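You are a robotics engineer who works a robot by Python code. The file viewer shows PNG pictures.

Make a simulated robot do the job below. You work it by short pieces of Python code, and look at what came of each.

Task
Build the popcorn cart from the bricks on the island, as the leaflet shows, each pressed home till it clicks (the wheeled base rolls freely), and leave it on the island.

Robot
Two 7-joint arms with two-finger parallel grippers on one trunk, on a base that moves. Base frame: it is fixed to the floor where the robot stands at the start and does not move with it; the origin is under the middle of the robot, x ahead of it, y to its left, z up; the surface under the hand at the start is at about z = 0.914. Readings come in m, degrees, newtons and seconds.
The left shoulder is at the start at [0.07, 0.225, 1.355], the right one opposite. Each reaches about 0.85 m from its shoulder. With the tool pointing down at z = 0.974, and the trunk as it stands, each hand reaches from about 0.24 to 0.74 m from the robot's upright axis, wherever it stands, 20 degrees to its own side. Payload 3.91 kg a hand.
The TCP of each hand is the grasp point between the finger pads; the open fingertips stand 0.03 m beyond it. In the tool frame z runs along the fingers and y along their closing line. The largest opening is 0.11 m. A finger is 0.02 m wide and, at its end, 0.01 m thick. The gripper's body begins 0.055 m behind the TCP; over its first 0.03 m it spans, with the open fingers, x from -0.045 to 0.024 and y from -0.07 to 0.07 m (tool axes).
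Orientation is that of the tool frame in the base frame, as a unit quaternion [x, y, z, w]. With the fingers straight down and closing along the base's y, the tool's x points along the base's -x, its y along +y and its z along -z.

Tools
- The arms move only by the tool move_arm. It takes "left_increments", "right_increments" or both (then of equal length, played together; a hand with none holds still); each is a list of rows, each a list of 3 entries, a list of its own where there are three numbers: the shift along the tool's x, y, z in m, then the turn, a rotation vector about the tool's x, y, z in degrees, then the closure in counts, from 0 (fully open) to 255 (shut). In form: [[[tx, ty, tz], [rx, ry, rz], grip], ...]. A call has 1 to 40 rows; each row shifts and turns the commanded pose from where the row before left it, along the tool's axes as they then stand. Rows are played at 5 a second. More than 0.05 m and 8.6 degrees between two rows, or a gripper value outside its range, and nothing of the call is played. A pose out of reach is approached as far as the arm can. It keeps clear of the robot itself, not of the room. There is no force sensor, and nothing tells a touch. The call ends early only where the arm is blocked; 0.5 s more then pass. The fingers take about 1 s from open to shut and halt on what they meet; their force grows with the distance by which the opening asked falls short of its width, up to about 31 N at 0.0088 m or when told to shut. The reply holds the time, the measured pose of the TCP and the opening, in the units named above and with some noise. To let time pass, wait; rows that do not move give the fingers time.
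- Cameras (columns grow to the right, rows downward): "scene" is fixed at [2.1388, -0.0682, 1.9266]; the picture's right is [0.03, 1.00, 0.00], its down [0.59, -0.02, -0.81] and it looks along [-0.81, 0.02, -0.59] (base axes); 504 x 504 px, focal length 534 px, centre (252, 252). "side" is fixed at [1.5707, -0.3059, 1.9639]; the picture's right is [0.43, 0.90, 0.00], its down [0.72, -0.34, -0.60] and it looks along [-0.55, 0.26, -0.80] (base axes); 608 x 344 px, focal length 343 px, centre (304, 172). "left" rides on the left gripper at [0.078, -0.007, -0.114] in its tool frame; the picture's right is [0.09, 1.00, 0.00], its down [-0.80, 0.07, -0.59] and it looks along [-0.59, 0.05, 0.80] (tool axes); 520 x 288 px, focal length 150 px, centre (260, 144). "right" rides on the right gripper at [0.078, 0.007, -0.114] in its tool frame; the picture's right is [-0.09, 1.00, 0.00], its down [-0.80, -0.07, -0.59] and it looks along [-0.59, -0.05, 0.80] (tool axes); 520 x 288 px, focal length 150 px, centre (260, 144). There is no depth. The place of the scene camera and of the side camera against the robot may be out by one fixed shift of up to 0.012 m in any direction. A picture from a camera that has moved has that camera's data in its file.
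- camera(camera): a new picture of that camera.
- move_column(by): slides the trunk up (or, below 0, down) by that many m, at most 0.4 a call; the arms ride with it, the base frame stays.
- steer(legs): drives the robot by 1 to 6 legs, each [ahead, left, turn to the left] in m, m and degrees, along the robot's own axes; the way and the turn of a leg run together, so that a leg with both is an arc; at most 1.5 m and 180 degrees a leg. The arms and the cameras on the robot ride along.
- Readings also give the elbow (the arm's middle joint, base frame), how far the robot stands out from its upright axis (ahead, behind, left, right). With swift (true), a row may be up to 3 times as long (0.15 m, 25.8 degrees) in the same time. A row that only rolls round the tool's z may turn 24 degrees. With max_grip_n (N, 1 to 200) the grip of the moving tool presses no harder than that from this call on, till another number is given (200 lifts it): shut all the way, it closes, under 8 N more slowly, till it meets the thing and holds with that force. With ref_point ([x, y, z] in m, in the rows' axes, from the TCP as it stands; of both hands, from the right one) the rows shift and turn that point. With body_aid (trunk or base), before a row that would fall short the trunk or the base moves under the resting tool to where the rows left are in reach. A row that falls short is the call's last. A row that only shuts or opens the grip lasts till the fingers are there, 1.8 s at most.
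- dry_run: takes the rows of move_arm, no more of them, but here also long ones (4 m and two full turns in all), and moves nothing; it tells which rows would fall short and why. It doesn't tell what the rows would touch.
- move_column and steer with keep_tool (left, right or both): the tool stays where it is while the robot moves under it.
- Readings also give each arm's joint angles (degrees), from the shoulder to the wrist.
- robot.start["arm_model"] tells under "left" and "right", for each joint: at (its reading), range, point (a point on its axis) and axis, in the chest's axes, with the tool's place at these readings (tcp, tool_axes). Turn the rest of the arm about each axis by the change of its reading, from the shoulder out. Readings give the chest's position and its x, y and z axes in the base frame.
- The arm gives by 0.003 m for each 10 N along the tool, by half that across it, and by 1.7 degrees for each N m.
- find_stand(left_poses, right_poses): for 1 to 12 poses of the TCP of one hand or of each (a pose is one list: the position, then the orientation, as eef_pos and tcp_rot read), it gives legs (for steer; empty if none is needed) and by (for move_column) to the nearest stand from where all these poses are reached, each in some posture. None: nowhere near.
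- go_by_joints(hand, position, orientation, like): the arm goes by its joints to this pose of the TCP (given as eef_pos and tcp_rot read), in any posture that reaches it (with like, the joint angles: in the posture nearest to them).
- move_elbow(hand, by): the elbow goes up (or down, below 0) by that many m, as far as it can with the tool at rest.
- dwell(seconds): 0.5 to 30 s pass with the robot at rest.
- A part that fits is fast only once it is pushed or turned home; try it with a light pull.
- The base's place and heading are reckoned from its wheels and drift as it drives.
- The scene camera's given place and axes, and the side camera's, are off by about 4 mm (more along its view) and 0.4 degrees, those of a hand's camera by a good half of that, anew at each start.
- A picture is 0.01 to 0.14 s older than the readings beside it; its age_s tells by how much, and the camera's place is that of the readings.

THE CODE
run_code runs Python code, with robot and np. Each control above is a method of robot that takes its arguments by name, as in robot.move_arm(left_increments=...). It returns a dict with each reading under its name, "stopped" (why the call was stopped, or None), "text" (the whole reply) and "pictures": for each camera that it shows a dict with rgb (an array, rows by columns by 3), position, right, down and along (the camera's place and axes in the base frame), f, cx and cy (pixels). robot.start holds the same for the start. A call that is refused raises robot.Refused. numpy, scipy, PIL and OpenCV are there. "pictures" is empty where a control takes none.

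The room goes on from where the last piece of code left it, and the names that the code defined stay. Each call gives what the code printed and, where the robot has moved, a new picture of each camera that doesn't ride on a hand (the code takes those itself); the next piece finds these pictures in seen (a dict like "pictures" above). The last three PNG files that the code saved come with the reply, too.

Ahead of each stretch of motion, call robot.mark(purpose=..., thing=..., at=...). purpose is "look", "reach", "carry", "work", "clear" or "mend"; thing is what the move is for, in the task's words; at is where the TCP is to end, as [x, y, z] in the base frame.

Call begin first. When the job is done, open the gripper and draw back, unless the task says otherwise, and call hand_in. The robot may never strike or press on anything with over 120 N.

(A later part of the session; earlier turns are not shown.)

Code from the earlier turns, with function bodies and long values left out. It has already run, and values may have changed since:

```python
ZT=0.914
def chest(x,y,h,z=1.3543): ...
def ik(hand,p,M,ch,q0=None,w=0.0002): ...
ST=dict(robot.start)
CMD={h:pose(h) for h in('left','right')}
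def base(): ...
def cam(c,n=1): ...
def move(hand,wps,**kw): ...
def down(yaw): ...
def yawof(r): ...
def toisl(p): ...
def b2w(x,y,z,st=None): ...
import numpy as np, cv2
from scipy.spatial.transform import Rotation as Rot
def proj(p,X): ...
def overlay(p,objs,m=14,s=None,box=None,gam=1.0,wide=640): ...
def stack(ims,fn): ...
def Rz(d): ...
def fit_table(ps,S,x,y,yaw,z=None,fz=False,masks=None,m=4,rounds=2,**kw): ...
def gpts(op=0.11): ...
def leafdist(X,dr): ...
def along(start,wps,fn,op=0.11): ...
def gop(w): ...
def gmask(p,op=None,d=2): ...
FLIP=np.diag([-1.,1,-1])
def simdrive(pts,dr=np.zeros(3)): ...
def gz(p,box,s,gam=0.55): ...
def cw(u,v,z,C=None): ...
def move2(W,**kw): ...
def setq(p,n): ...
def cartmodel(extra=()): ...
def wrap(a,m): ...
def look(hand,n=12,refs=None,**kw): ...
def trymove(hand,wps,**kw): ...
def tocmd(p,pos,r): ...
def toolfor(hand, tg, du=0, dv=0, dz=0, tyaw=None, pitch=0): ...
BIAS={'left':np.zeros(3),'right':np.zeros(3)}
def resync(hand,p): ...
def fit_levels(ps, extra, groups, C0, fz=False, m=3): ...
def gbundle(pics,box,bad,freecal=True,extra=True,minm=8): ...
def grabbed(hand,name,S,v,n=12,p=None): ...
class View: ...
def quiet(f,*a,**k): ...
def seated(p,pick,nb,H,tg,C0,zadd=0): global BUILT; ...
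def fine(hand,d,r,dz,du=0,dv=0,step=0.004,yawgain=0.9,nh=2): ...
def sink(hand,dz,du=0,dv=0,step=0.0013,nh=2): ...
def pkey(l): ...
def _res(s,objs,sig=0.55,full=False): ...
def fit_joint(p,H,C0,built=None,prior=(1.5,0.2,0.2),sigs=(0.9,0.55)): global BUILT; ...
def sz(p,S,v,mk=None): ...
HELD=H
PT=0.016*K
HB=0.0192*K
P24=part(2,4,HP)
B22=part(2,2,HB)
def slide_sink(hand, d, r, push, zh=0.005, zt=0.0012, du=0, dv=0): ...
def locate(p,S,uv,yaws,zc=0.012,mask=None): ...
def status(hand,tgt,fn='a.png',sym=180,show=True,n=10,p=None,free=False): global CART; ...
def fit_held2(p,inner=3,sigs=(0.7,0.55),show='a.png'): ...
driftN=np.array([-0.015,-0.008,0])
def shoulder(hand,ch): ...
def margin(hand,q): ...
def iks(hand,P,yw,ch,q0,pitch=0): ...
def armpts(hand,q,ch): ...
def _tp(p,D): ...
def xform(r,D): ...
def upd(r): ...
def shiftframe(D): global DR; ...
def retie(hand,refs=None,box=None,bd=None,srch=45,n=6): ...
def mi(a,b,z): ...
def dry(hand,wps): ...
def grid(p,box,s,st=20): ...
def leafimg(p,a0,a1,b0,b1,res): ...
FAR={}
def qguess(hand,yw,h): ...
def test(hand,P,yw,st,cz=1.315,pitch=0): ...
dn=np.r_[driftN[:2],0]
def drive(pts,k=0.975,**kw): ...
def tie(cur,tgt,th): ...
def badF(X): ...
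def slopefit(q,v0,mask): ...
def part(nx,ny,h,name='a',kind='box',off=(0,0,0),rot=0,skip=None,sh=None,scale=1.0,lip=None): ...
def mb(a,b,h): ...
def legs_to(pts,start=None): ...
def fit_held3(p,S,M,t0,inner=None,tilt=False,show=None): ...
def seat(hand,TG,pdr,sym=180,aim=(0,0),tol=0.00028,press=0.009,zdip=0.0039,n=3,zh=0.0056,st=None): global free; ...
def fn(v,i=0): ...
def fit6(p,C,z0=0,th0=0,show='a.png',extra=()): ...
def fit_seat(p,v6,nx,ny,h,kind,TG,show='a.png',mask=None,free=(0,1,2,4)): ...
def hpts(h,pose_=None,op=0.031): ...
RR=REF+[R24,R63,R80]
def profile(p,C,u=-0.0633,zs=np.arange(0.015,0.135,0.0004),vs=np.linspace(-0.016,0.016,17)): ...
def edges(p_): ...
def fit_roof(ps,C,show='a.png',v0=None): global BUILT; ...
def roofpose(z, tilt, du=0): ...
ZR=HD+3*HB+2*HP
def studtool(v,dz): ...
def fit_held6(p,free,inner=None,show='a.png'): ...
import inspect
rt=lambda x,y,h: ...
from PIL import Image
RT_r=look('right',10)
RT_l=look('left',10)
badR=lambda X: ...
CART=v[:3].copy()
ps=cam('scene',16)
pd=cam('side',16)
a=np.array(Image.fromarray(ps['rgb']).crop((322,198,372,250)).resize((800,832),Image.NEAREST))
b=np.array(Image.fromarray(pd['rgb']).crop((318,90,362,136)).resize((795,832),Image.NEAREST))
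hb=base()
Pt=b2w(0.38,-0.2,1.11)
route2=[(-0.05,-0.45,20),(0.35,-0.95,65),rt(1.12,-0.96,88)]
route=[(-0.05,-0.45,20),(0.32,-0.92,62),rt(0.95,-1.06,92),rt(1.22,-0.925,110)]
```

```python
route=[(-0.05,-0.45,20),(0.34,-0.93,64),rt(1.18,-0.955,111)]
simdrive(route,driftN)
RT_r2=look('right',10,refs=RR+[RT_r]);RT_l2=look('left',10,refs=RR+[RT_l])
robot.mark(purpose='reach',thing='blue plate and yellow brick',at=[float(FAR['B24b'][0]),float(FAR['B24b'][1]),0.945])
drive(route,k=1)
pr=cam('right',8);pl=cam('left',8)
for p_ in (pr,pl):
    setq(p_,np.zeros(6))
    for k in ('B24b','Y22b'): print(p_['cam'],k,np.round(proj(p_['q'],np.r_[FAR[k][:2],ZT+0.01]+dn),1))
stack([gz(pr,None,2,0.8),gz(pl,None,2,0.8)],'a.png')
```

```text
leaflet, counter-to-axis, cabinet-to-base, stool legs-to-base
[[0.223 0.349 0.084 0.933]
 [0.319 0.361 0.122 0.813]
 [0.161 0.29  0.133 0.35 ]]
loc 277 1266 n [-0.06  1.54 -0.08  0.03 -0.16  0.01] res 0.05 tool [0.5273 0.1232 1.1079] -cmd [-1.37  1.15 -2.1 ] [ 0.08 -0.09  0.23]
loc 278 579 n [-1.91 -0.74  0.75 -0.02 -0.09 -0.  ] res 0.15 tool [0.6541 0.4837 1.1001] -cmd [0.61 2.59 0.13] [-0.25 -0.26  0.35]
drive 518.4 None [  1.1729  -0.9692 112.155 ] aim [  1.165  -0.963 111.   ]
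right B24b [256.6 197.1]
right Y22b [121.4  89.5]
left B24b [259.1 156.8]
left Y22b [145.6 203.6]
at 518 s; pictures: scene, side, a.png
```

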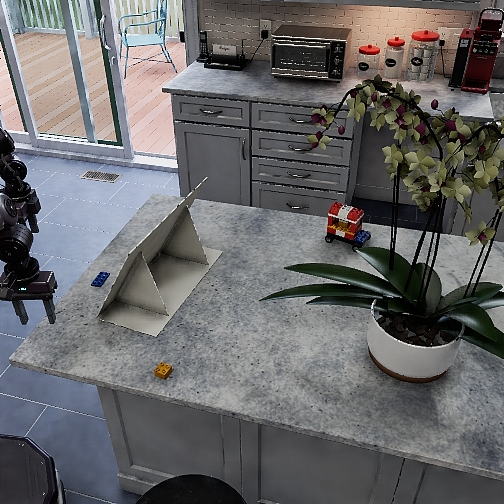

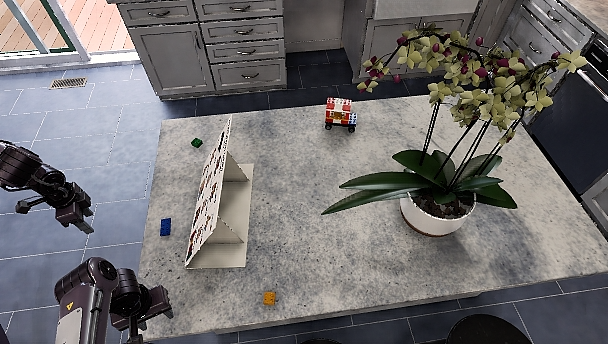

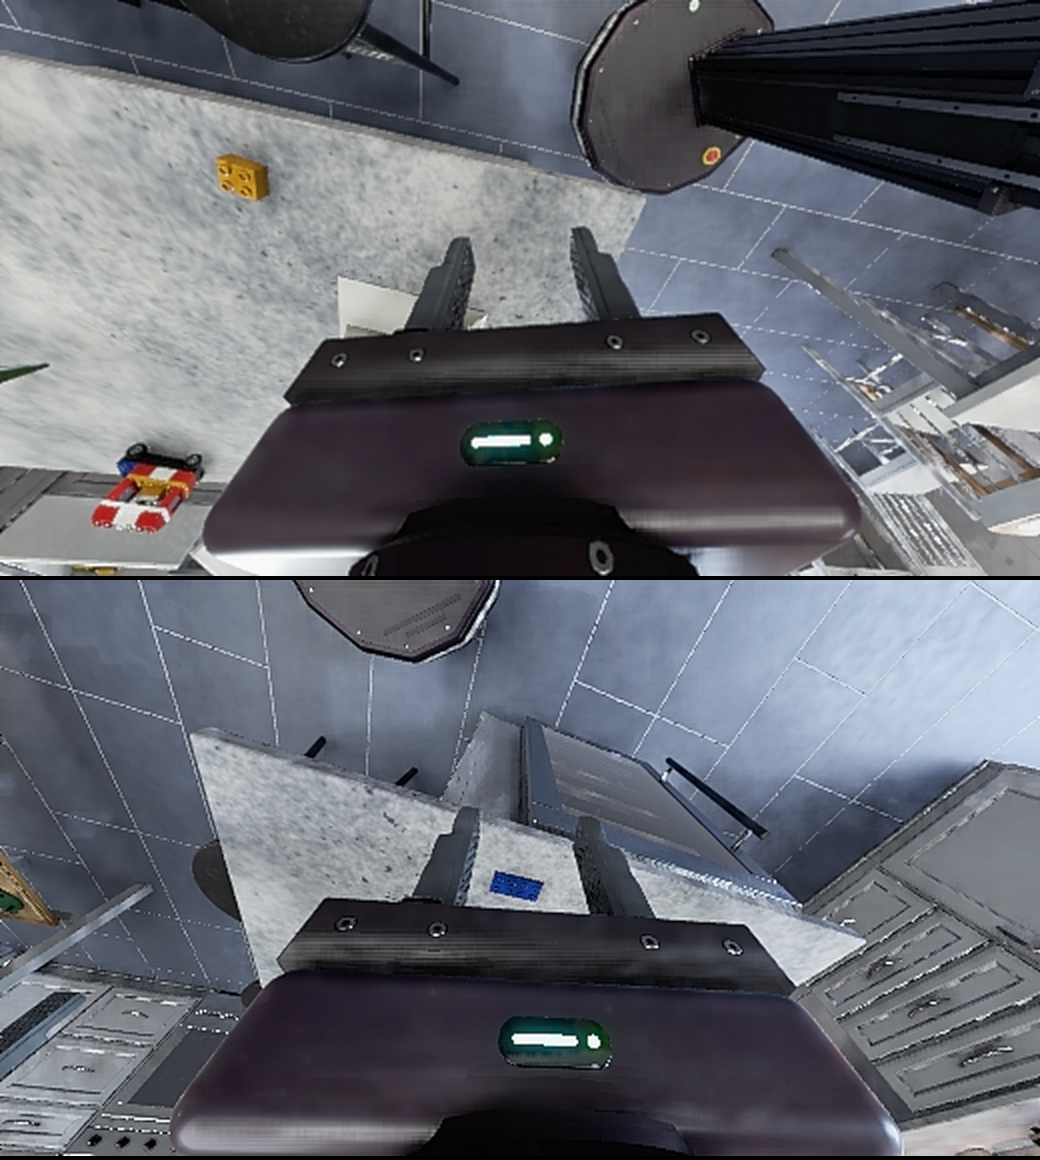

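```python
vb,im1=locate(pl,P24,(258,153),[75,65,85],zc=0.005);vy,im2=locate(pr,B22,(121,89),[62,52,72]);stack([im1,im2],'a.png')
print(vb-(FAR['B24b']+dn),vy-(FAR['Y22b']+dn))
a_=vy[:2]-vb[:2];b_=FAR['Y22b'][:2]-FAR['B24b'][:2];th=np.degrees(np.arctan2(b_[1],b_[0])-np.arctan2(a_[1],a_[0]));print(th,np.linalg.norm(a_),np.linalg.norm(b_))
tie((vy+vb)/2,(FAR['Y22b']+FAR['B24b'])/2+dn,th)
vB=FAR['B24b']+dn;vY=np.r_[(FAR['Y22b']+dn)[:2],62]
PB=np.r_[vB[:2],ZT+0.031];PY=np.r_[vY[:2],ZT+0.037]
wl=[(PB+[0.01,-0.035,0.10],down(10),gop(0.05)),(PB+[0,0,0.05],down(-14.4),gop(0.05))]
wr=[(PY+[0.02,-0.04,0.10],down(155),gop(0.052)),(PY+[0,0,0.05],down(152),gop(0.052))]
print(along(CMD['left'],wl+[(PB,down(-14.4))],lambda X:leafdist(X,driftN),0.052),along(CMD['right'],wr+[(PY,down(152))],lambda X:leafdist(X,driftN),0.052))
print(dry('left',wl+[(PB,down(-14.4),100)]),dry('right',wr+[(PY,down(152),100)]))
ch=chest(*base(),1.315)
for h,ws in (('left',wl+[(PB,down(-14.4))]),('right',wr+[(PY,down(152))])):
    q_=np.array(ST[h+'_joint angles'])
    for ww in ws:
        q_,e,er=ik(h,ww[0],ww[1].as_matrix(),ch,q_);X,J=armpts(h,q_,ch);print(h,q_.round(0),round(e,4),round(leafdist(X,driftN),3))
```

```text
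[(np.float64(11.7), [0.8519, -0.5078, 75.9926]), (np.float64(11.7), [0.8518, -0.5079, 76.1664]), (np.float64(11.7), [0.852, -0.508, 76.0783])]
[(np.float64(9.9), [1.2258, -0.2734, 62.9304]), (np.float64(9.9), [1.2258, -0.2733, 63.014]), (np.float64(9.9), [1.2258, -0.2734, 63.0591])]
[ 0.0028 -0.0054  0.3938] [ 0.0011 -0.0023 91.4909]
-0.45006367538002845 0.4413402981472116 0.4411324833634137
[np.float64(0.117), np.float64(0.066), np.float64(0.04)] [np.float64(0.103), np.float64(0.109), np.float64(0.115)]
every row is in reach every row is in reach
left [ 113.   24. -124.   94.  -64.   19.   56.] 0.0 0.167
left [ 106.   18. -128.   81.  -60.   20.   27.] 0.0 0.117
left [ 100.   16. -130.   78.  -56.   17.   27.] 0.0 0.092
right [ 113.   36. -133.   74.  -67.   26.   83.] 0.0 0.164
right [ 103.   25. -137.   56.  -60.   32.   85.] 0.0 0.149
right [  97.   24. -137.   52.  -55.   31.   85.] 0.0 0.131
at 518 s; pictures: scene, side, a.png
```

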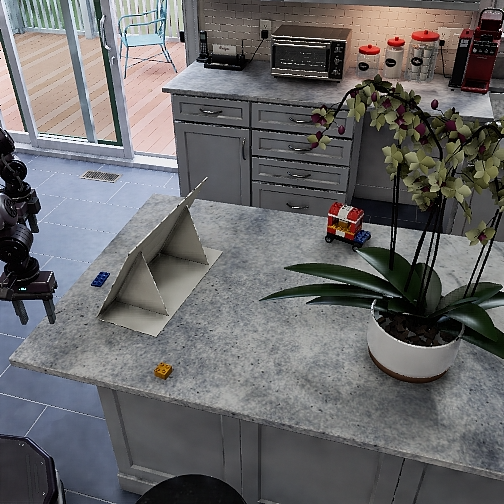

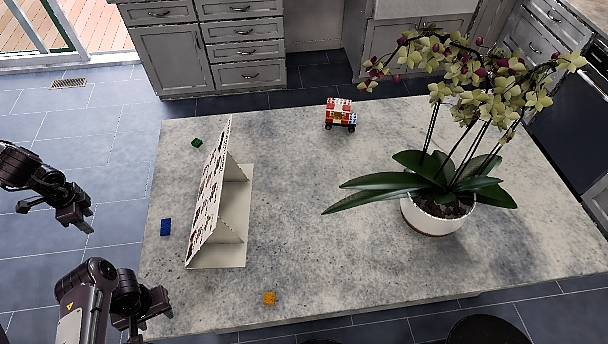

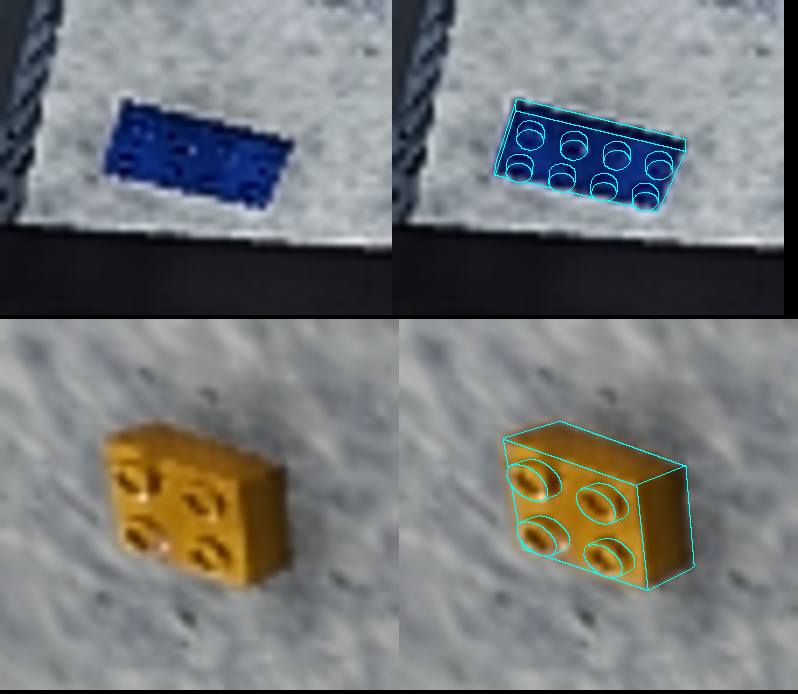

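```python
move2({'left':wl,'right':wr})
hl=cam('left',10);hr_=cam('right',10);setq(hl,np.zeros(6));setq(hr_,np.zeros(6))
vB2,im1=locate(hl,P24,proj(hl['q'],np.r_[vB[:2],ZT+0.005]),[75.6,72,79],zc=0.005)
vY2,im2=locate(hr_,B22,proj(hr_['q'],np.r_[vY[:2],ZT+0.012]),[62,57,67]);stack([im1,im2],'a.png');print(vB2,vY2)
for h,p_ in (('left',hl),('right',hr_)): print(h,(p_['tool'][0]-CMD[h][0])*1000,np.degrees((Rot.from_matrix(p_['tool'][1])*CMD[h][1].inv()).as_rotvec()))
```

```text
left t 522.3 stopped None pos [ 0.8513 -0.5002  0.9956] err [2.1 2.2 0.6] rot err [ 0.11 -0.02  0.01] open 0.0505 q [106.2, 18.6, -127.2, 82.5, -59.7, 18.9, 28.1]
right t 522.3 stopped None pos [ 1.2224 -0.2711  0.9996] err [-2.2 -0.  -1.4] rot err [-0.08  0.14  0.11] open 0.0526 q [99.8, 27.6, -127.9, 54.4, -66.5, 25.9, 78.9]
[(np.float64(9.1), [0.8506, -0.503, 75.7548]), (np.float64(9.2), [0.8506, -0.503, 75.7695]), (np.float64(9.2), [0.8506, -0.503, 75.7575])]
[(np.float64(9.4), [1.2259, -0.2716, 62.3182]), (np.float64(9.4), [1.2261, -0.2716, 62.4109]), (np.float64(9.5), [1.226, -0.2716, 62.3577])]
[ 0.8506 -0.503  75.7548] [ 1.2259 -0.2716 62.3182]
left [1.3875 1.8741 2.0447] [ 0.0898 -0.0476  0.0292]
right [-1.7672  0.2937 -1.9911] [-0.0801 -0.0274 -0.072 ]
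at 522 s; pictures: scene, side, a.png
```

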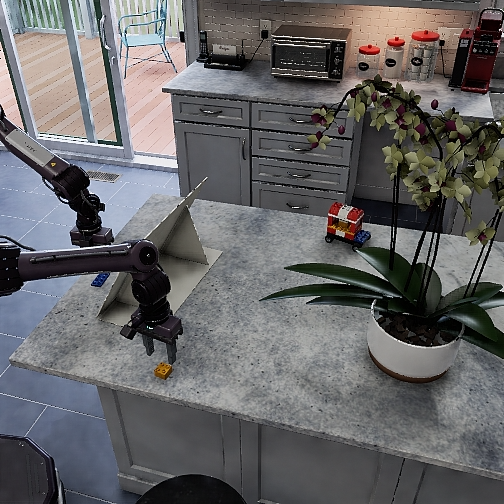

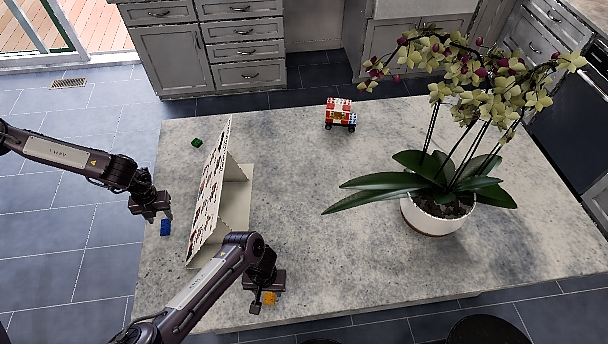

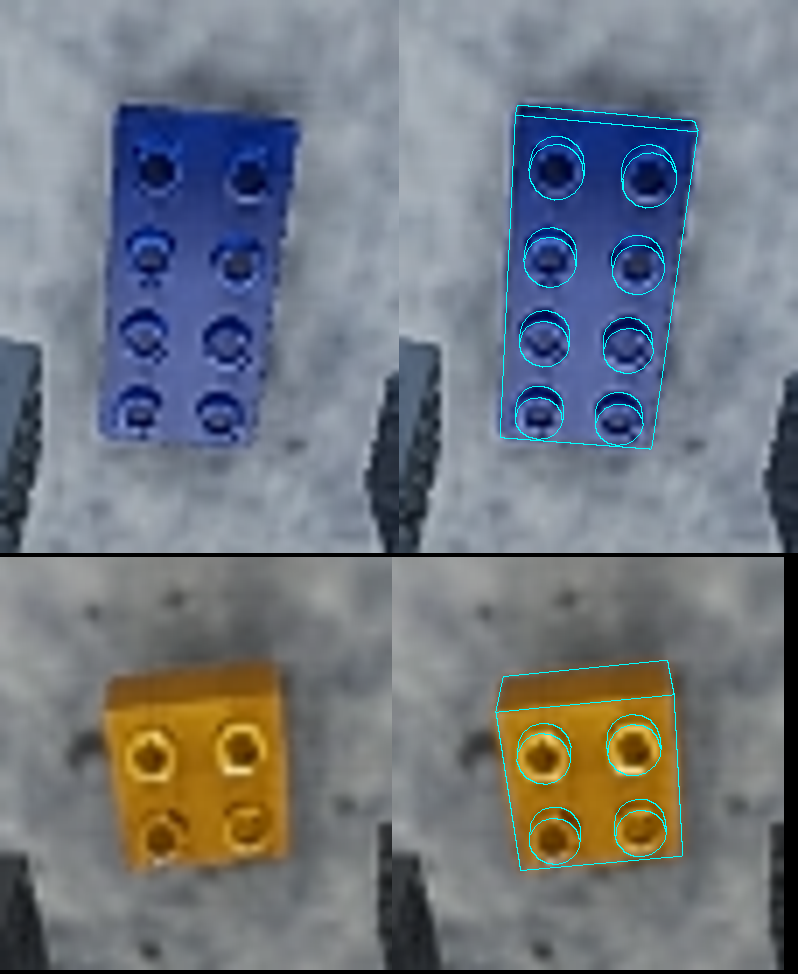

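```python
pcl,rcl=tocmd(hl,np.r_[vB2[:2],ZT+0.031],down(vB2[2]-90));pcl[2]=ZT+0.0312-0.001
pcr,rcr=tocmd(hr_,np.r_[vY2[:2],ZT+0.037],down(vY2[2]+90));pcr[2]=ZT+0.037+0.0015
g=gop(0.044)
move2({'left':[(pcl+[0,0,0.012],rcl,g,0.02),(pcl,rcl,g,0.006),(pcl,rcl,g),(pcl,rcl,g)],'right':[(pcr+[0,0,0.012],rcr,g,0.02),(pcr,rcr,g,0.006),(pcr,rcr,g),(pcr,rcr,g)]})
bl=cam('left',10);br=cam('right',10);setq(bl,np.zeros(6));setq(br,np.zeros(6))
for p_,S,v_ in ((bl,P24,vB2),(br,B22,vY2)):
    v2,e,o=fit_table([p_['q']],S,*v_,fz=True,masks=[gmask(p_)]);pt,Mt=p_['tool'];print(p_['cam'],v2,e,'t',Mt.T@(np.r_[v2[:2],v2[3]]-pt)*1000,'tool z over table',pt[2]-ZT,'yaw',yawof(Rot.from_matrix(Mt)))
```

```text
left t 523.8 stopped None pos [ 0.852  -0.5041  0.9456] err [2.8 0.9 1.4] rot err [-0.02 -0.11 -0.23] open 0.0445 q [98.4, 18.4, -125.4, 78.8, -58.9, 13.7, 25.9]
right t 523.8 stopped None pos [ 1.2265 -0.2719  0.9513] err [-1.1 -0.  -1.2] rot err [-0.19  0.17  0.08] open 0.0444 q [92.3, 27.1, -123.6, 49.3, -65.1, 22.2, 75.6]
left [ 0.8501 -0.5022 75.6601  0.9134] 10.350549592730472 t [ 1.5867  0.5564 31.7427] tool z over table 0.031137624621638604 yaw -14.33114257380635
right [ 1.2277 -0.2716 62.563   0.9126] 10.316922880134724 t [ 0.0616  0.4955 38.2939] tool z over table 0.036902053284908476 yaw 152.56026400107044
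at 524 s; pictures: scene, side
```

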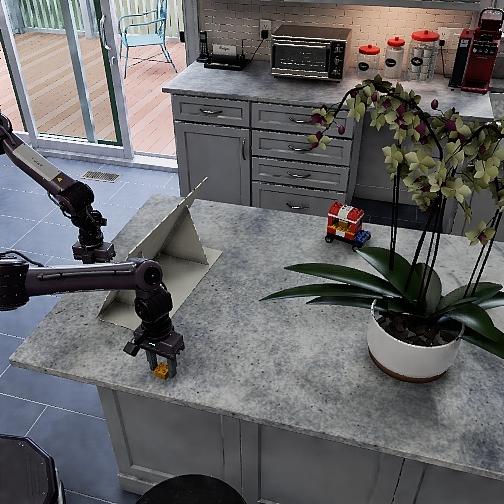

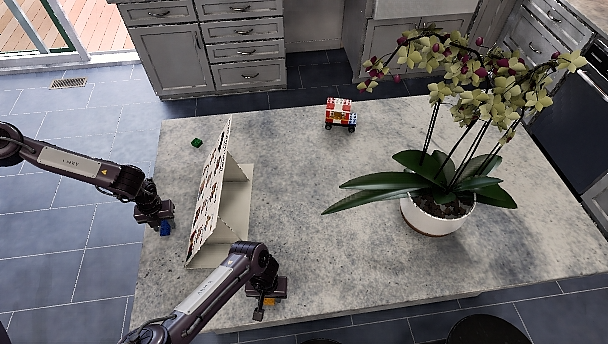

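```python
pcl=pcl+rcl.apply([0.0016,0.0004,0])
move2({'left':[(pcl,rcl,g),(pcl,rcl,255),(pcl,rcl,255),(pcl,rcl,255),(pcl,rcl,255),(pcl,rcl,255)],'right':[(pcr,rcr,g),(pcr,rcr,255)]})
bl=cam('left',10);br=cam('right',10);setq(bl,np.zeros(6));setq(br,np.zeros(6));ims=[];T_={}
for p_,S,v_ in ((bl,P24,vB2),(br,B22,vY2)):
    v2,e,o=fit_table([p_['q']],S,*v_,masks=[gmask(p_)]);pt,Mt=p_['tool'];T_[p_['cam']]=Mt.T@(np.r_[v2[:2],ZT]-pt);print(p_['cam'],v2,e,'t',T_[p_['cam']]*1000,'yaw',yawof(Rot.from_matrix(Mt)));ims.append(overlay(p_['q'],o,gam=0.7,m=10,wide=450))
stack(ims,'a.png')
```

```text
left t 526.2 stopped None pos [ 0.8502 -0.5029  0.9459] err [2.5 1.2 1.7] rot err [-0.11  0.02 -0.12] open 0.0308 q [98.3, 18.2, -125.5, 78.2, -59.0, 14.0, 25.7]
right t 526.2 stopped None pos [ 1.2262 -0.2698  0.9508] err [-1.5  2.1 -1.7] rot err [-0.3   0.2   0.08] open 0.0306 q [92.2, 27.1, -123.5, 49.4, -65.2, 22.2, 75.7]
left [ 0.8497 -0.5023 76.2761] 10.921192099646397 t [-0.2486  0.0597 31.7773] yaw -14.26484455180001
right [ 1.2275 -0.2711 61.9998] 12.522118188513314 t [ 1.1306  0.2301 36.7071] yaw 152.4912395919387
at 526 s; pictures: scene, side, a.png
```

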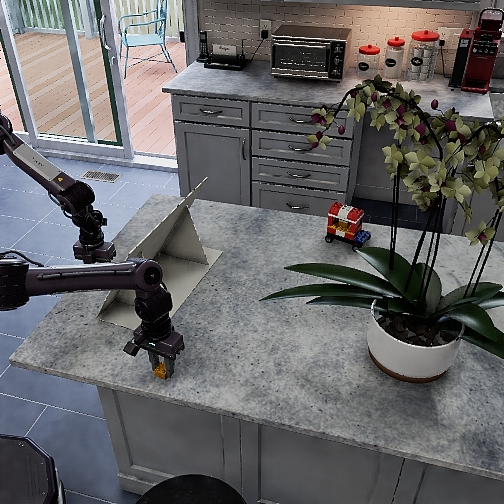

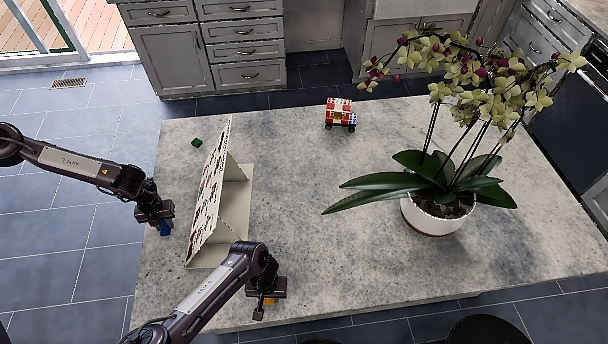

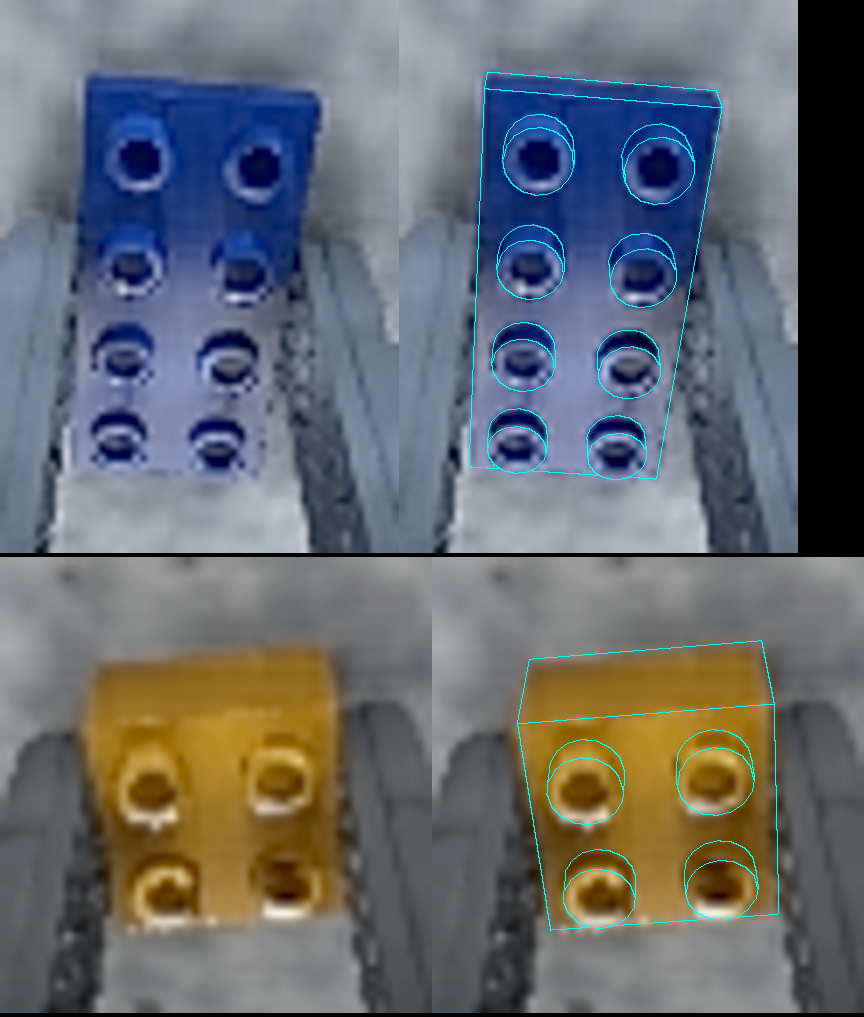

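```python
HELD['left']=dict(name='blue plate',S=P24,M=FLIP@Rz(90),t=np.array([-0.0002,0,0.0317]),pick=bl)
HELD['right']=dict(name='yellow brick',S=B22,M=FLIP@Rz(0),t=np.array([0.0008,0,0.0371]),pick=br)
hb=base();PL=b2w(0.38,0.17,1.10);PR=b2w(0.38,-0.2,1.11)
robot.mark(purpose='carry',thing='blue plate and yellow brick',at=list(map(float,cw(-PT,0,ZR+HB+0.032))))
wl=[(pcl+[0,-0.003,0.03],rcl,255),(pcl+[0.015,-0.05,0.10],down(-10),255),(PL,down(hb[2]-107),255)]
wr=[(pcr+[0,0,0.03],rcr,255),(pcr+[0.02,-0.06,0.10],down(158),255),(PR,down(hb[2]+70),255)]
print(along(CMD['left'],wl,lambda X:leafdist(X,driftN),0.031),along(CMD['right'],wr,lambda X:leafdist(X,driftN),0.031))
move2({'left':wl,'right':wr})
back=[(0.32,-0.92,62),(-0.06,-0.45,20)]
simdrive(back+[mb(-0.355,0.76,-17.5)],driftN)
pl=cam('left',8);fit_held3(pl,P24,HELD['left']['M'],HELD['left']['t'],tilt=True,show='a.png')
```

```text
[np.float64(0.051), np.float64(0.068), np.float64(0.135)] [np.float64(0.119), np.float64(0.108), np.float64(0.109)]
left t 529.4 stopped None pos [ 0.8681 -0.6755  1.0993] err [ 0.1  0.7 -0.7] rot err [ 0.23  0.12 -0.16] open 0.0308 q [123.9, 45.3, -118.0, 128.0, -73.5, 16.1, 62.3]
right t 529.4 stopped None pos [ 1.2095 -0.5383  1.1112] err [-2.3  1.1  1.2] rot err [ 0.   -0.11  0.09] open 0.0306 q [129.5, 49.8, -122.2, 128.2, -74.4, 18.7, 93.6]
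leaflet, counter-to-axis, cabinet-to-base, stool legs-to-base
[[0.16  0.304 0.139 0.368]
 [0.334 0.368 0.13  0.834]
 [0.233 0.355 0.09  0.939]]
287 [-0.66  0.11 32.27] [-0.4  -0.92] 11.7
at 529 s; pictures: scene, side, a.png
```

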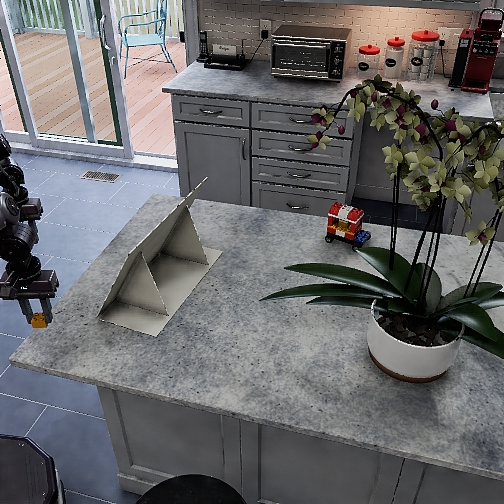

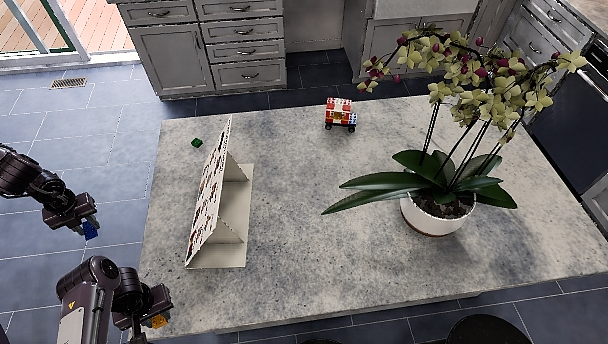

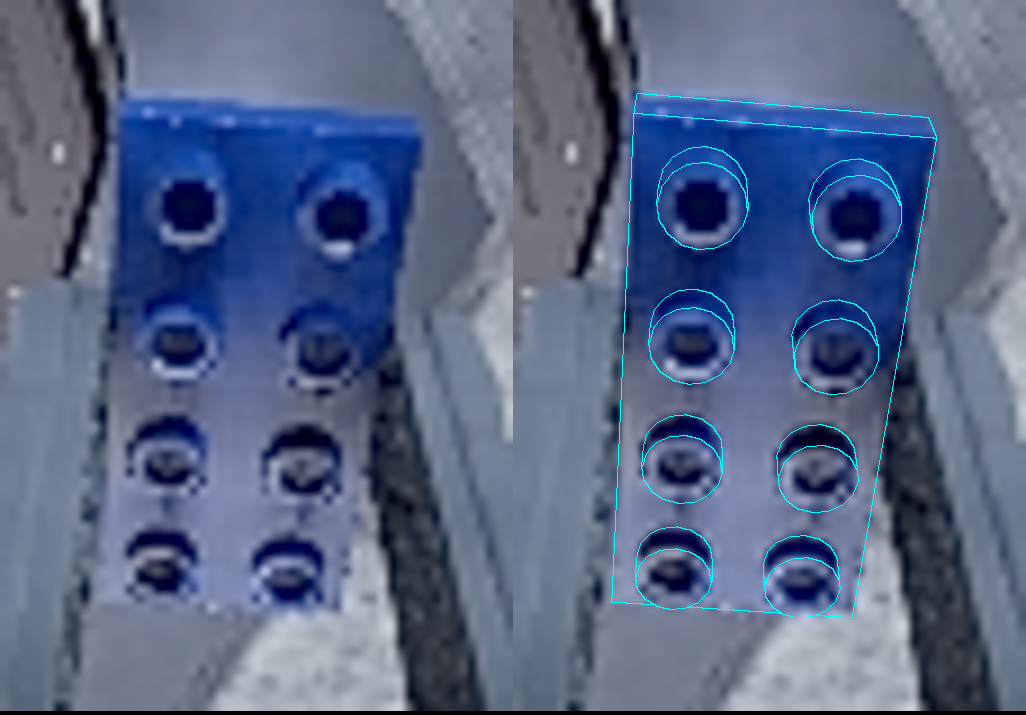

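```python
drive(back,k=1)
drive([mb(-0.36,0.745,-17.0)],k=1)
v=retie('left',refs=RR+[RT_l,RT_r,RT_l2,RT_r2])
print(base(),toisl(base()[:2]-driftN[:2]))
pl=look('left',12,refs=RR+[RT_l,RT_l2]);pr=look('right',12,refs=RR+[RT_r,RT_r2])
for h,p_ in (('left',pl),('right',pr)):
    H=HELD[h];BIAS[h]=p_['tool'][0]-CMD[h][0]
    fit_held3(p_,H['S'],H['M'],H['t'],tilt=(h=='left'));fit_held3(p_,H['S'],H['M'],H['t'],inner=4)
    fit_held2(p_,inner=4,show=h[0]+'.png');fit_held2(p_,inner=40,show=None)
```

```text
drive 538.2 None [-0.0795 -0.4324 19.205 ] aim [-0.06 -0.45 20.  ]
drive 542.9 None [  0.2247   0.4084 -19.095 ] aim [  0.2     0.411 -17.   ]
retie 1314 inliers 931 shift [-4.6 -2.2] turn 0.98
[  0.2159   0.3953 -18.1118] [-0.3403  0.7351]
loc 289 1216 n [ 0.81 -3.54 -1.62  0.06  0.03  0.13] res 0.11 tool [0.6299 0.4393 1.0985] -cmd [ 0.51 -3.62 -0.18] [0.04 0.15 0.03]
loc 290 1584 n [ 1.98 -2.33 -0.59  0.03 -0.1   0.16] res 0.05 tool [0.52   0.0914 1.1116] -cmd [ 3.   -1.88 -0.02] [0.01 0.02 0.17]
289 [-0.62  0.16 32.44] [-0.63  0.44] 8.9
289 [-0.77  0.19 32.71] [-0.54] 12.1
held t [-0.44  0.12 31.7 ] dyaw -0.41 rms 12.5
held t [-0.42  0.11 31.7 ] dyaw -0.43 rms 9.2
290 [-1.23 -0.06 39.77] [-0.25] 9.0
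290 [-0.95 -0.11 39.54] [-0.1] 7.4
held t [ 0.51 -0.01 37.1 ] dyaw -0.06 rms 7.7
held t [ 0.26  0.14 37.1 ] dyaw -0.58 rms 9.2
at 543 s; pictures: scene, side, l.png, r.png
```

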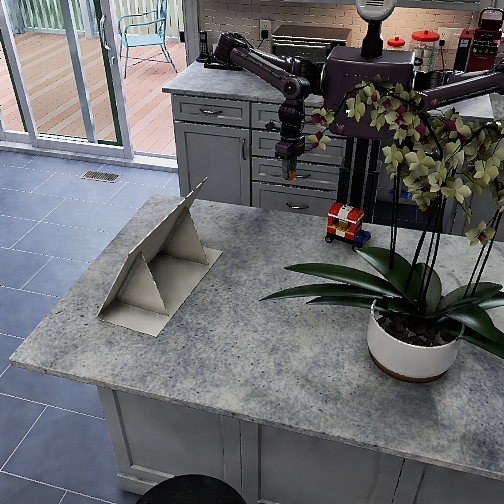

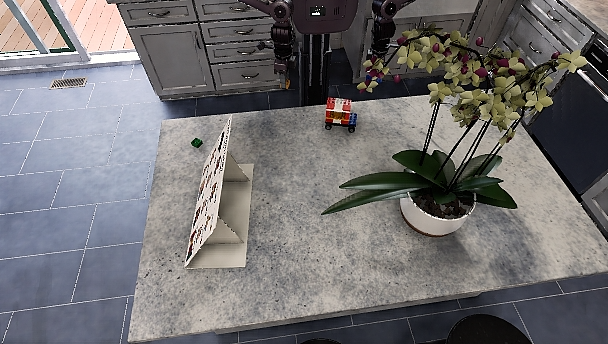

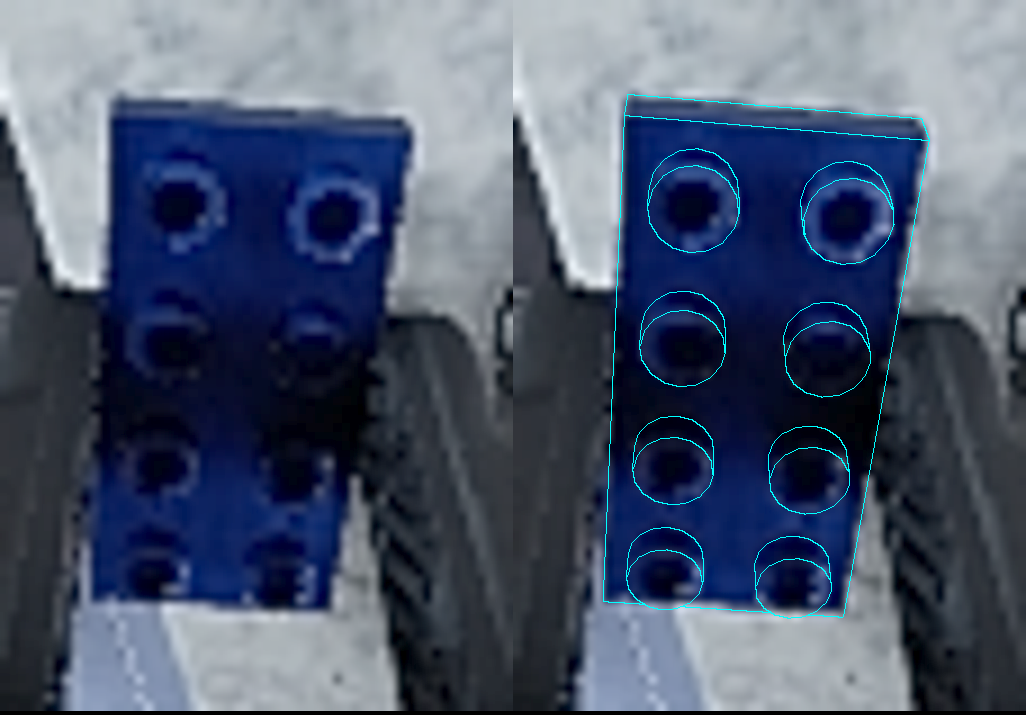

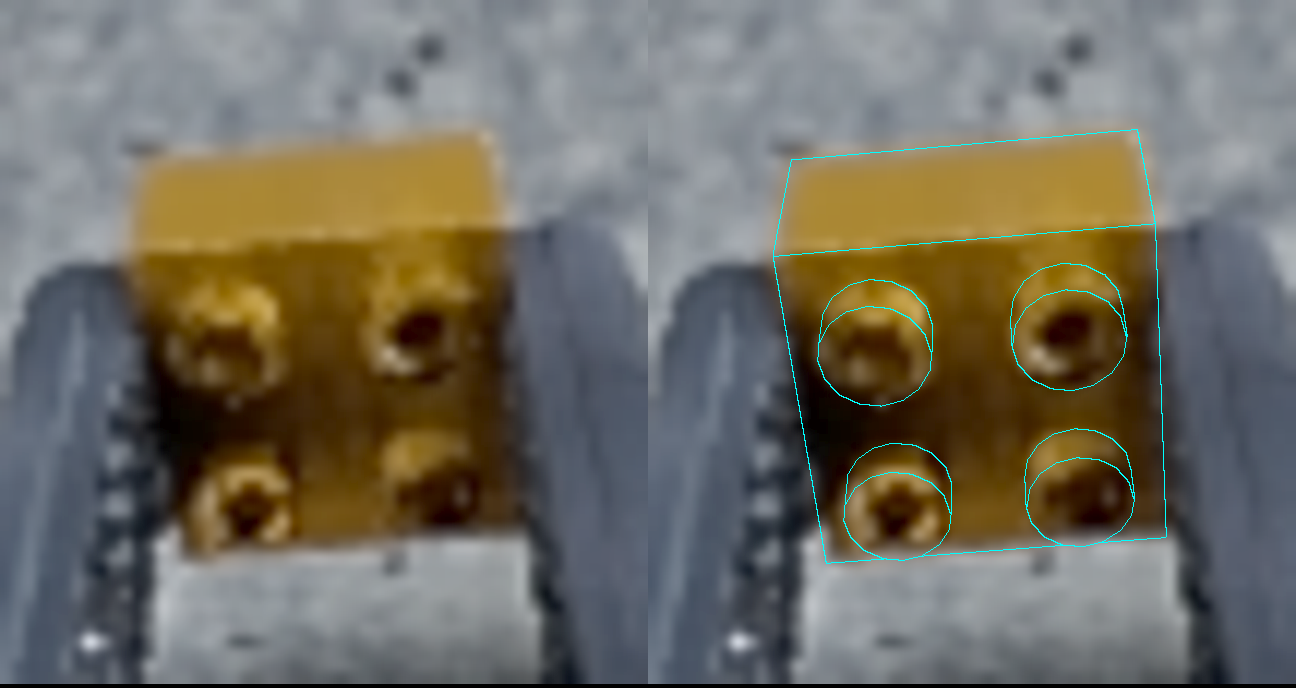

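```python
HELD['left'].update(t=np.array([-0.00045,0.0001,0.0319]),M=Rz(-0.45)@FLIP@Rz(90))
TG=np.array([-PT,0,ZR+HB,90])
P1,r1=toolfor('left',TG,dz=0.014,tyaw=180-0.45)
robot.mark(purpose='carry',thing='blue plate',at=list(map(float,P1-[0,0,0.014])))
print(CMD['right'][0],P1)
if trymove('left',[(P1+[-0.004,0.035,0.016],r1,255),(P1,r1,255,0.02),(P1,r1,255)]):
    p,d,r=status('left',TG,sym=180)
```

```text
[0.517  0.0933 1.1116] [0.656  0.2708 1.0808]
left t 545.3 stopped None pos [0.6548 0.268  1.0801] err [-1.2 -2.8 -0.7] rot err [ 0.11 -0.2  -0.32] open 0.0308 q [113.5, 12.3, -113.3, 97.3, -69.2, 20.1, 67.1]
[291] offset [-1.45 -1.56 12.88] rot [-0.08 -0.12 -0.23] | cart [ 0.6652  0.2799 55.683 ] held d [ 0.   -0.01 -0.  ] rms 7.8 | tool-cmd [ 0.81 -5.75 -1.3 ] n [ 3.1 -1.7 -0.6  0.1  0.   0.1]
at 545 s; pictures: scene, side, a.png
```

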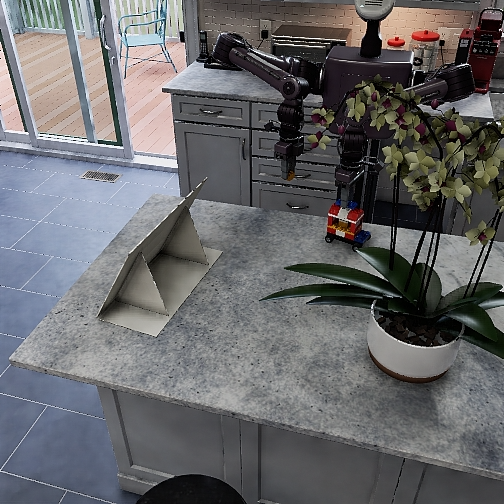

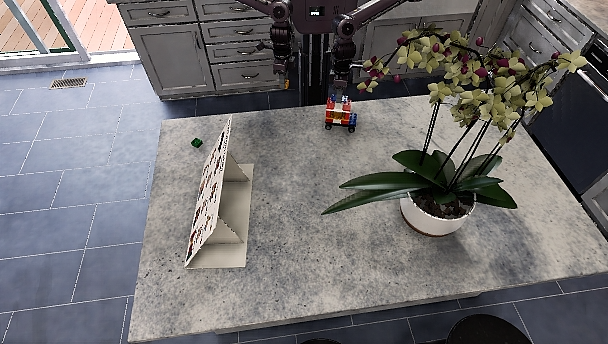

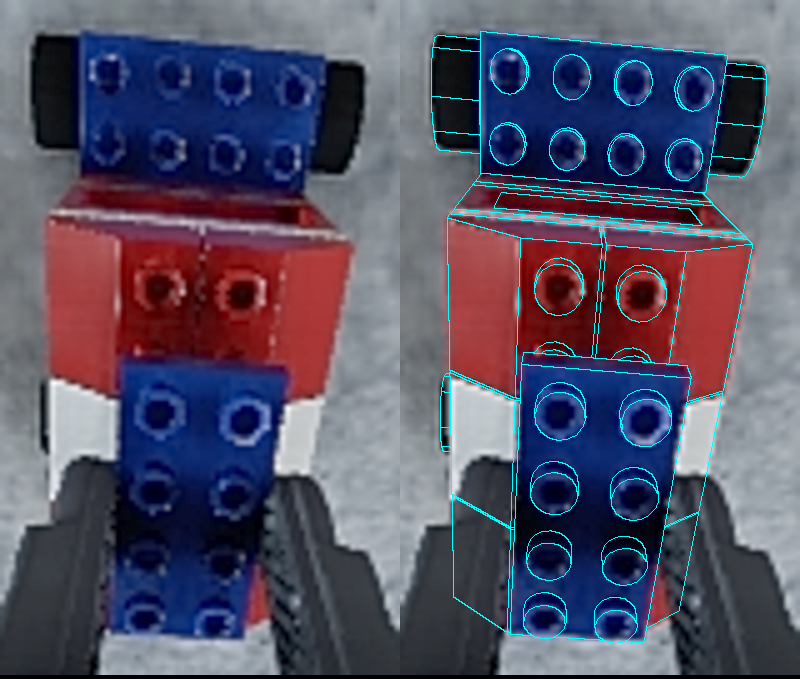

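```python
fine('left',d,r,0.0062,step=0.003)
p,d,r=status('left',TG,sym=180,show=False)
```

```text
left t 546.4 stopped None pos [0.6561 0.2721 1.073 ] err [ 0.6 -0.8 -1.2] rot err [ 0.11 -0.2  -0.02] open 0.0308 q [112.8, 12.8, -113.7, 97.9, -68.9, 19.2, 67.6]
[292] offset [2.46 1.   6.44] rot [-0.01 -0.13  0.3 ] | cart [ 0.6653  0.2799 55.6629] held d [ 0. -0. -0.] rms 7.4 | tool-cmd [ 1.45 -3.17 -1.06] n [ 2.8 -1.7 -0.4 -0.   0.   0.1]
at 546 s; pictures: scene, side
```

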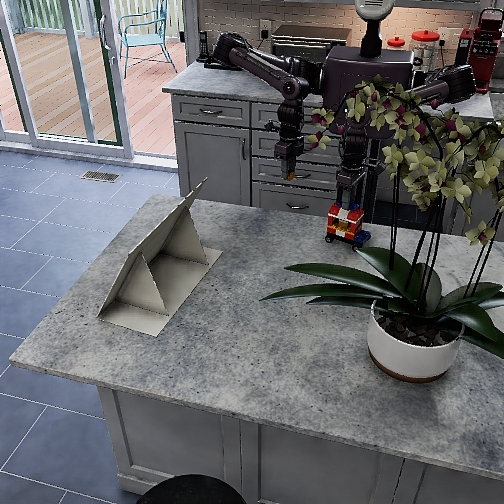

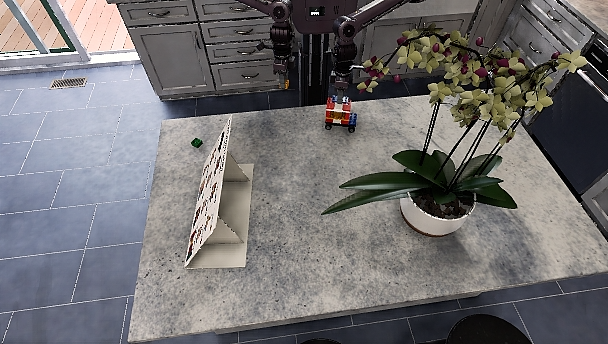

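```python
fine('left',d*[0.85,0.85,1],r,0.0056,step=0.0012,yawgain=0.6,nh=3)
p,d,r=status('left',TG,sym=180,show=False)
```

```text
left t 547.7 stopped None pos [0.6548 0.2698 1.0725] err [-0.2 -0.9 -0.8] rot err [ 0.11 -0.2   0.16] open 0.0308 q [112.7, 12.2, -113.6, 97.4, -68.9, 19.2, 67.7]
[293] offset [-0.63 -0.4   6.27] rot [-0.04 -0.14  0.3 ] | cart [ 0.6651  0.28   55.6466] held d [ 0. -0. -0.] rms 8.0 | tool-cmd [ 1.22 -4.25 -0.38] n [ 1.7 -2.4  0.4 -0.   0.   0. ]
at 548 s; pictures: scene, side
```

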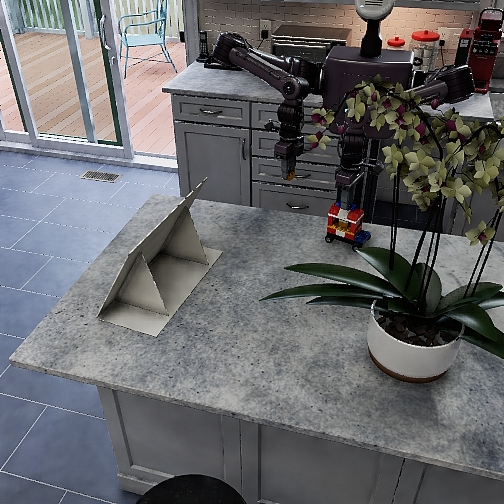

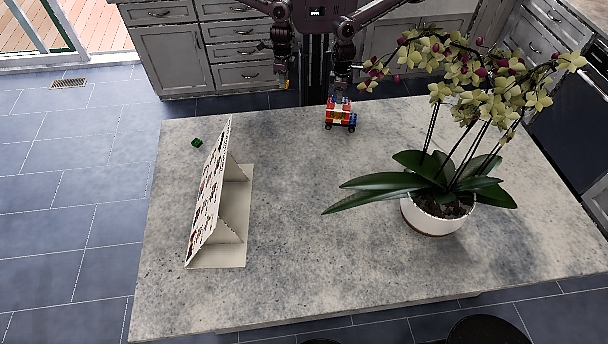

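```python
robot.mark(purpose='work',thing='blue plate',at=list(map(float,CMD['left'][0]-[0,0,d[2]])))
free=p['free'].copy()
slide_sink('left',d*[0.7,0.7,1],r*0.7,(0,0),zh=0.0055,zt=0.0020)
p,d,r=status('left',TG,sym=180)
```

```text
left t 549.0 stopped None pos [0.6532 0.2691 1.0715] err [-1.9 -2.1  2.5] rot err [ 0.11 -0.2  -0.07] open 0.0308 q [112.4, 12.4, -113.7, 97.6, -68.6, 18.9, 67.3]
[294] offset [-0.5   0.97  4.26] rot [-0.07 -0.01 -0.23] | cart [ 0.665   0.2797 55.6697] held d [ 0. -0. -0.] rms 7.7 | tool-cmd [ 0.07 -4.09  1.87] n [ 2.8 -1.5 -1.4 -0.1 -0.   0.1]
at 549 s; pictures: scene, side, a.png
```

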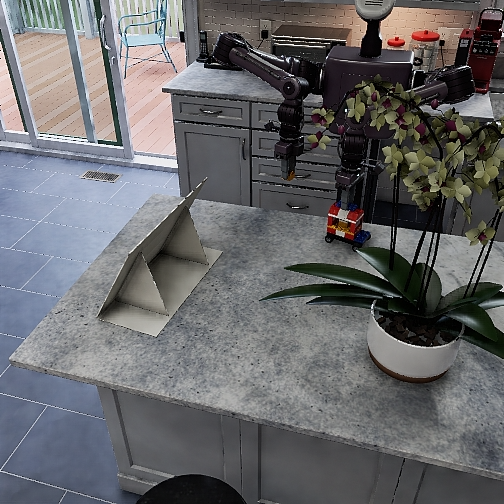

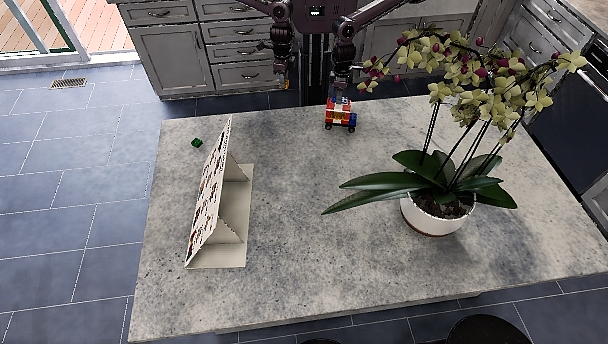

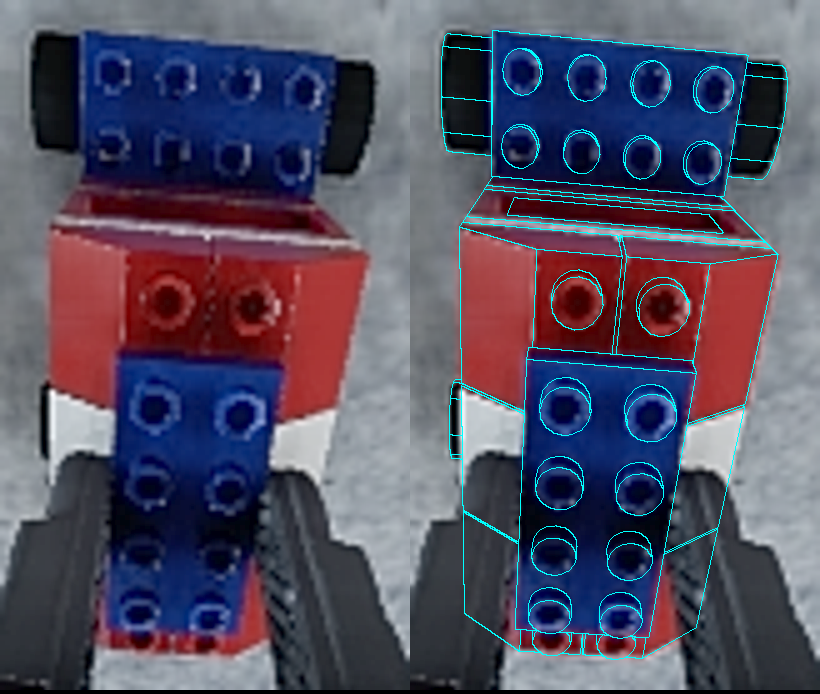

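```python
pc,rc=CMD['left'];R_=Rz(CART[2])
a=pc+R_@[0.0003,-0.0003,0.0024];b=pc+R_@[0.0003,-0.0007,0.0016];c=pc+R_@[0.0003,-0.0008,0.0]
move('left',[(a,rc,255),(b,rc,255),(c,rc,255,0.0008),(c,rc,255),(c,rc,255)])
p,d,r=status('left',TG,sym=180,show=False)
```

```text
left t 550.5 stopped None pos [0.6534 0.2689 1.0701] err [-2.5 -2.1  1.1] rot err [ 0.21 -0.15 -0.07] open 0.0308 q [112.4, 12.2, -113.8, 97.2, -68.8, 19.2, 67.0]
[295] offset [-0.52  0.23  4.11] rot [ 0.08 -0.17 -0.26] | cart [ 0.6654  0.2803 55.6799] held d [ 0.   -0.01 -0.  ] rms 7.6 | tool-cmd [ 0.22 -3.91  1.72] n [ 4.3 -2.1 -0.9 -0.1 -0.   0.1]
at 551 s; pictures: scene, side
```

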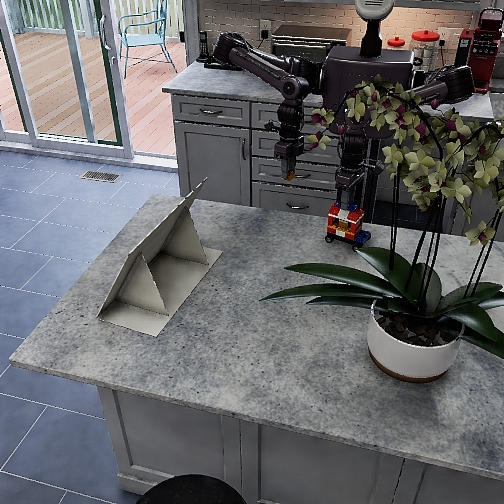

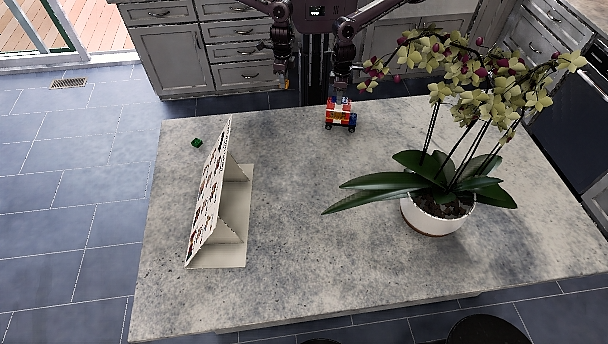

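```python
pc,rc=CMD['left'];R_=Rz(CART[2])
a=pc+R_@[0,0,0.0034];b=pc+R_@[0.0005,-0.0001,0.0034];c=pc+R_@[0.0005,-0.0001,0.0]
move('left',[(a,rc,255),(a,rc,255),(b,rc,255),(b,rc,255),(c,rc,255,0.0012),(c,rc,255),(c,rc,255)])
p,d,r=status('left',TG,sym=180,show=False)
```

```text
left t 552.4 stopped None pos [0.6537 0.2687 1.0697] err [-2.6 -2.7  0.7] rot err [ 0.11 -0.2  -0.07] open 0.0308 q [112.3, 12.3, -113.7, 97.2, -68.8, 18.9, 67.1]
[296] offset [-0.05 -0.27  3.65] rot [-0.04 -0.16 -0.04] | cart [ 0.6651  0.2799 55.5798] held d [ 0. -0. -0.] rms 8.1 | tool-cmd [ 0.17 -4.48  1.26] n [ 2.6 -1.5 -0.4  0.   0.   0.1]
at 552 s; pictures: scene, side
```

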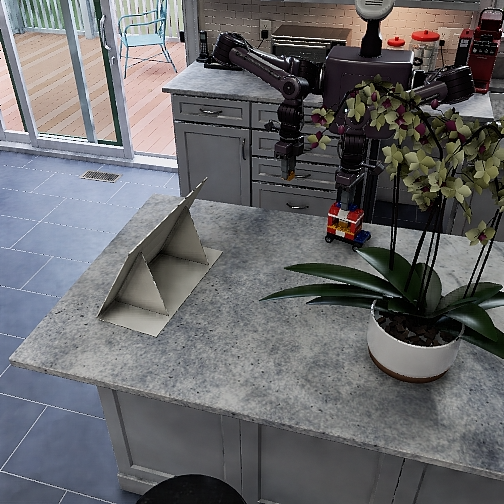

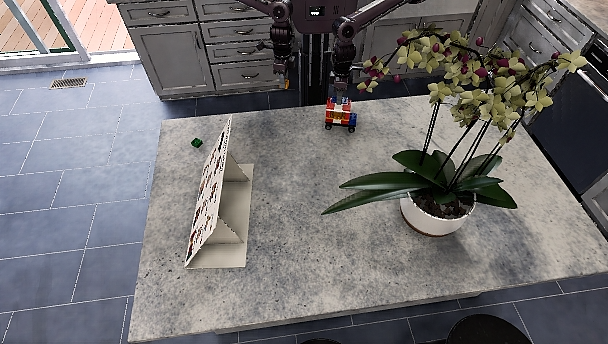

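```python
sink('left',0.0105,dv=0.0001,step=0.0018)
p,d,r=status('left',TG,sym=180)
fit_held6(p,[0,2,4],show=None)
```

```text
left t 554.1 stopped None pos [0.6569 0.2703 1.0669] err [ 0.7 -1.1  8.4] rot err [ 0.11 -0.2  -0.07] open 0.0308 q [111.7, 12.2, -114.0, 96.8, -68.5, 18.5, 66.8]
[297] offset [-0.05 -0.19  0.11] rot [-0.15 -0.13 -0.04] | cart [ 0.6657  0.2807 55.6694] held d [ 0. -0. -0.] rms 7.5 | tool-cmd [ 0.75 -3.66  8.22] n [ 3.3 -2.5  0.4 -0.   0.1  0.1]
297 {0: -0.54, 2: 1.21, 4: -0.61} 8.9
at 554 s; pictures: scene, side, a.png
```

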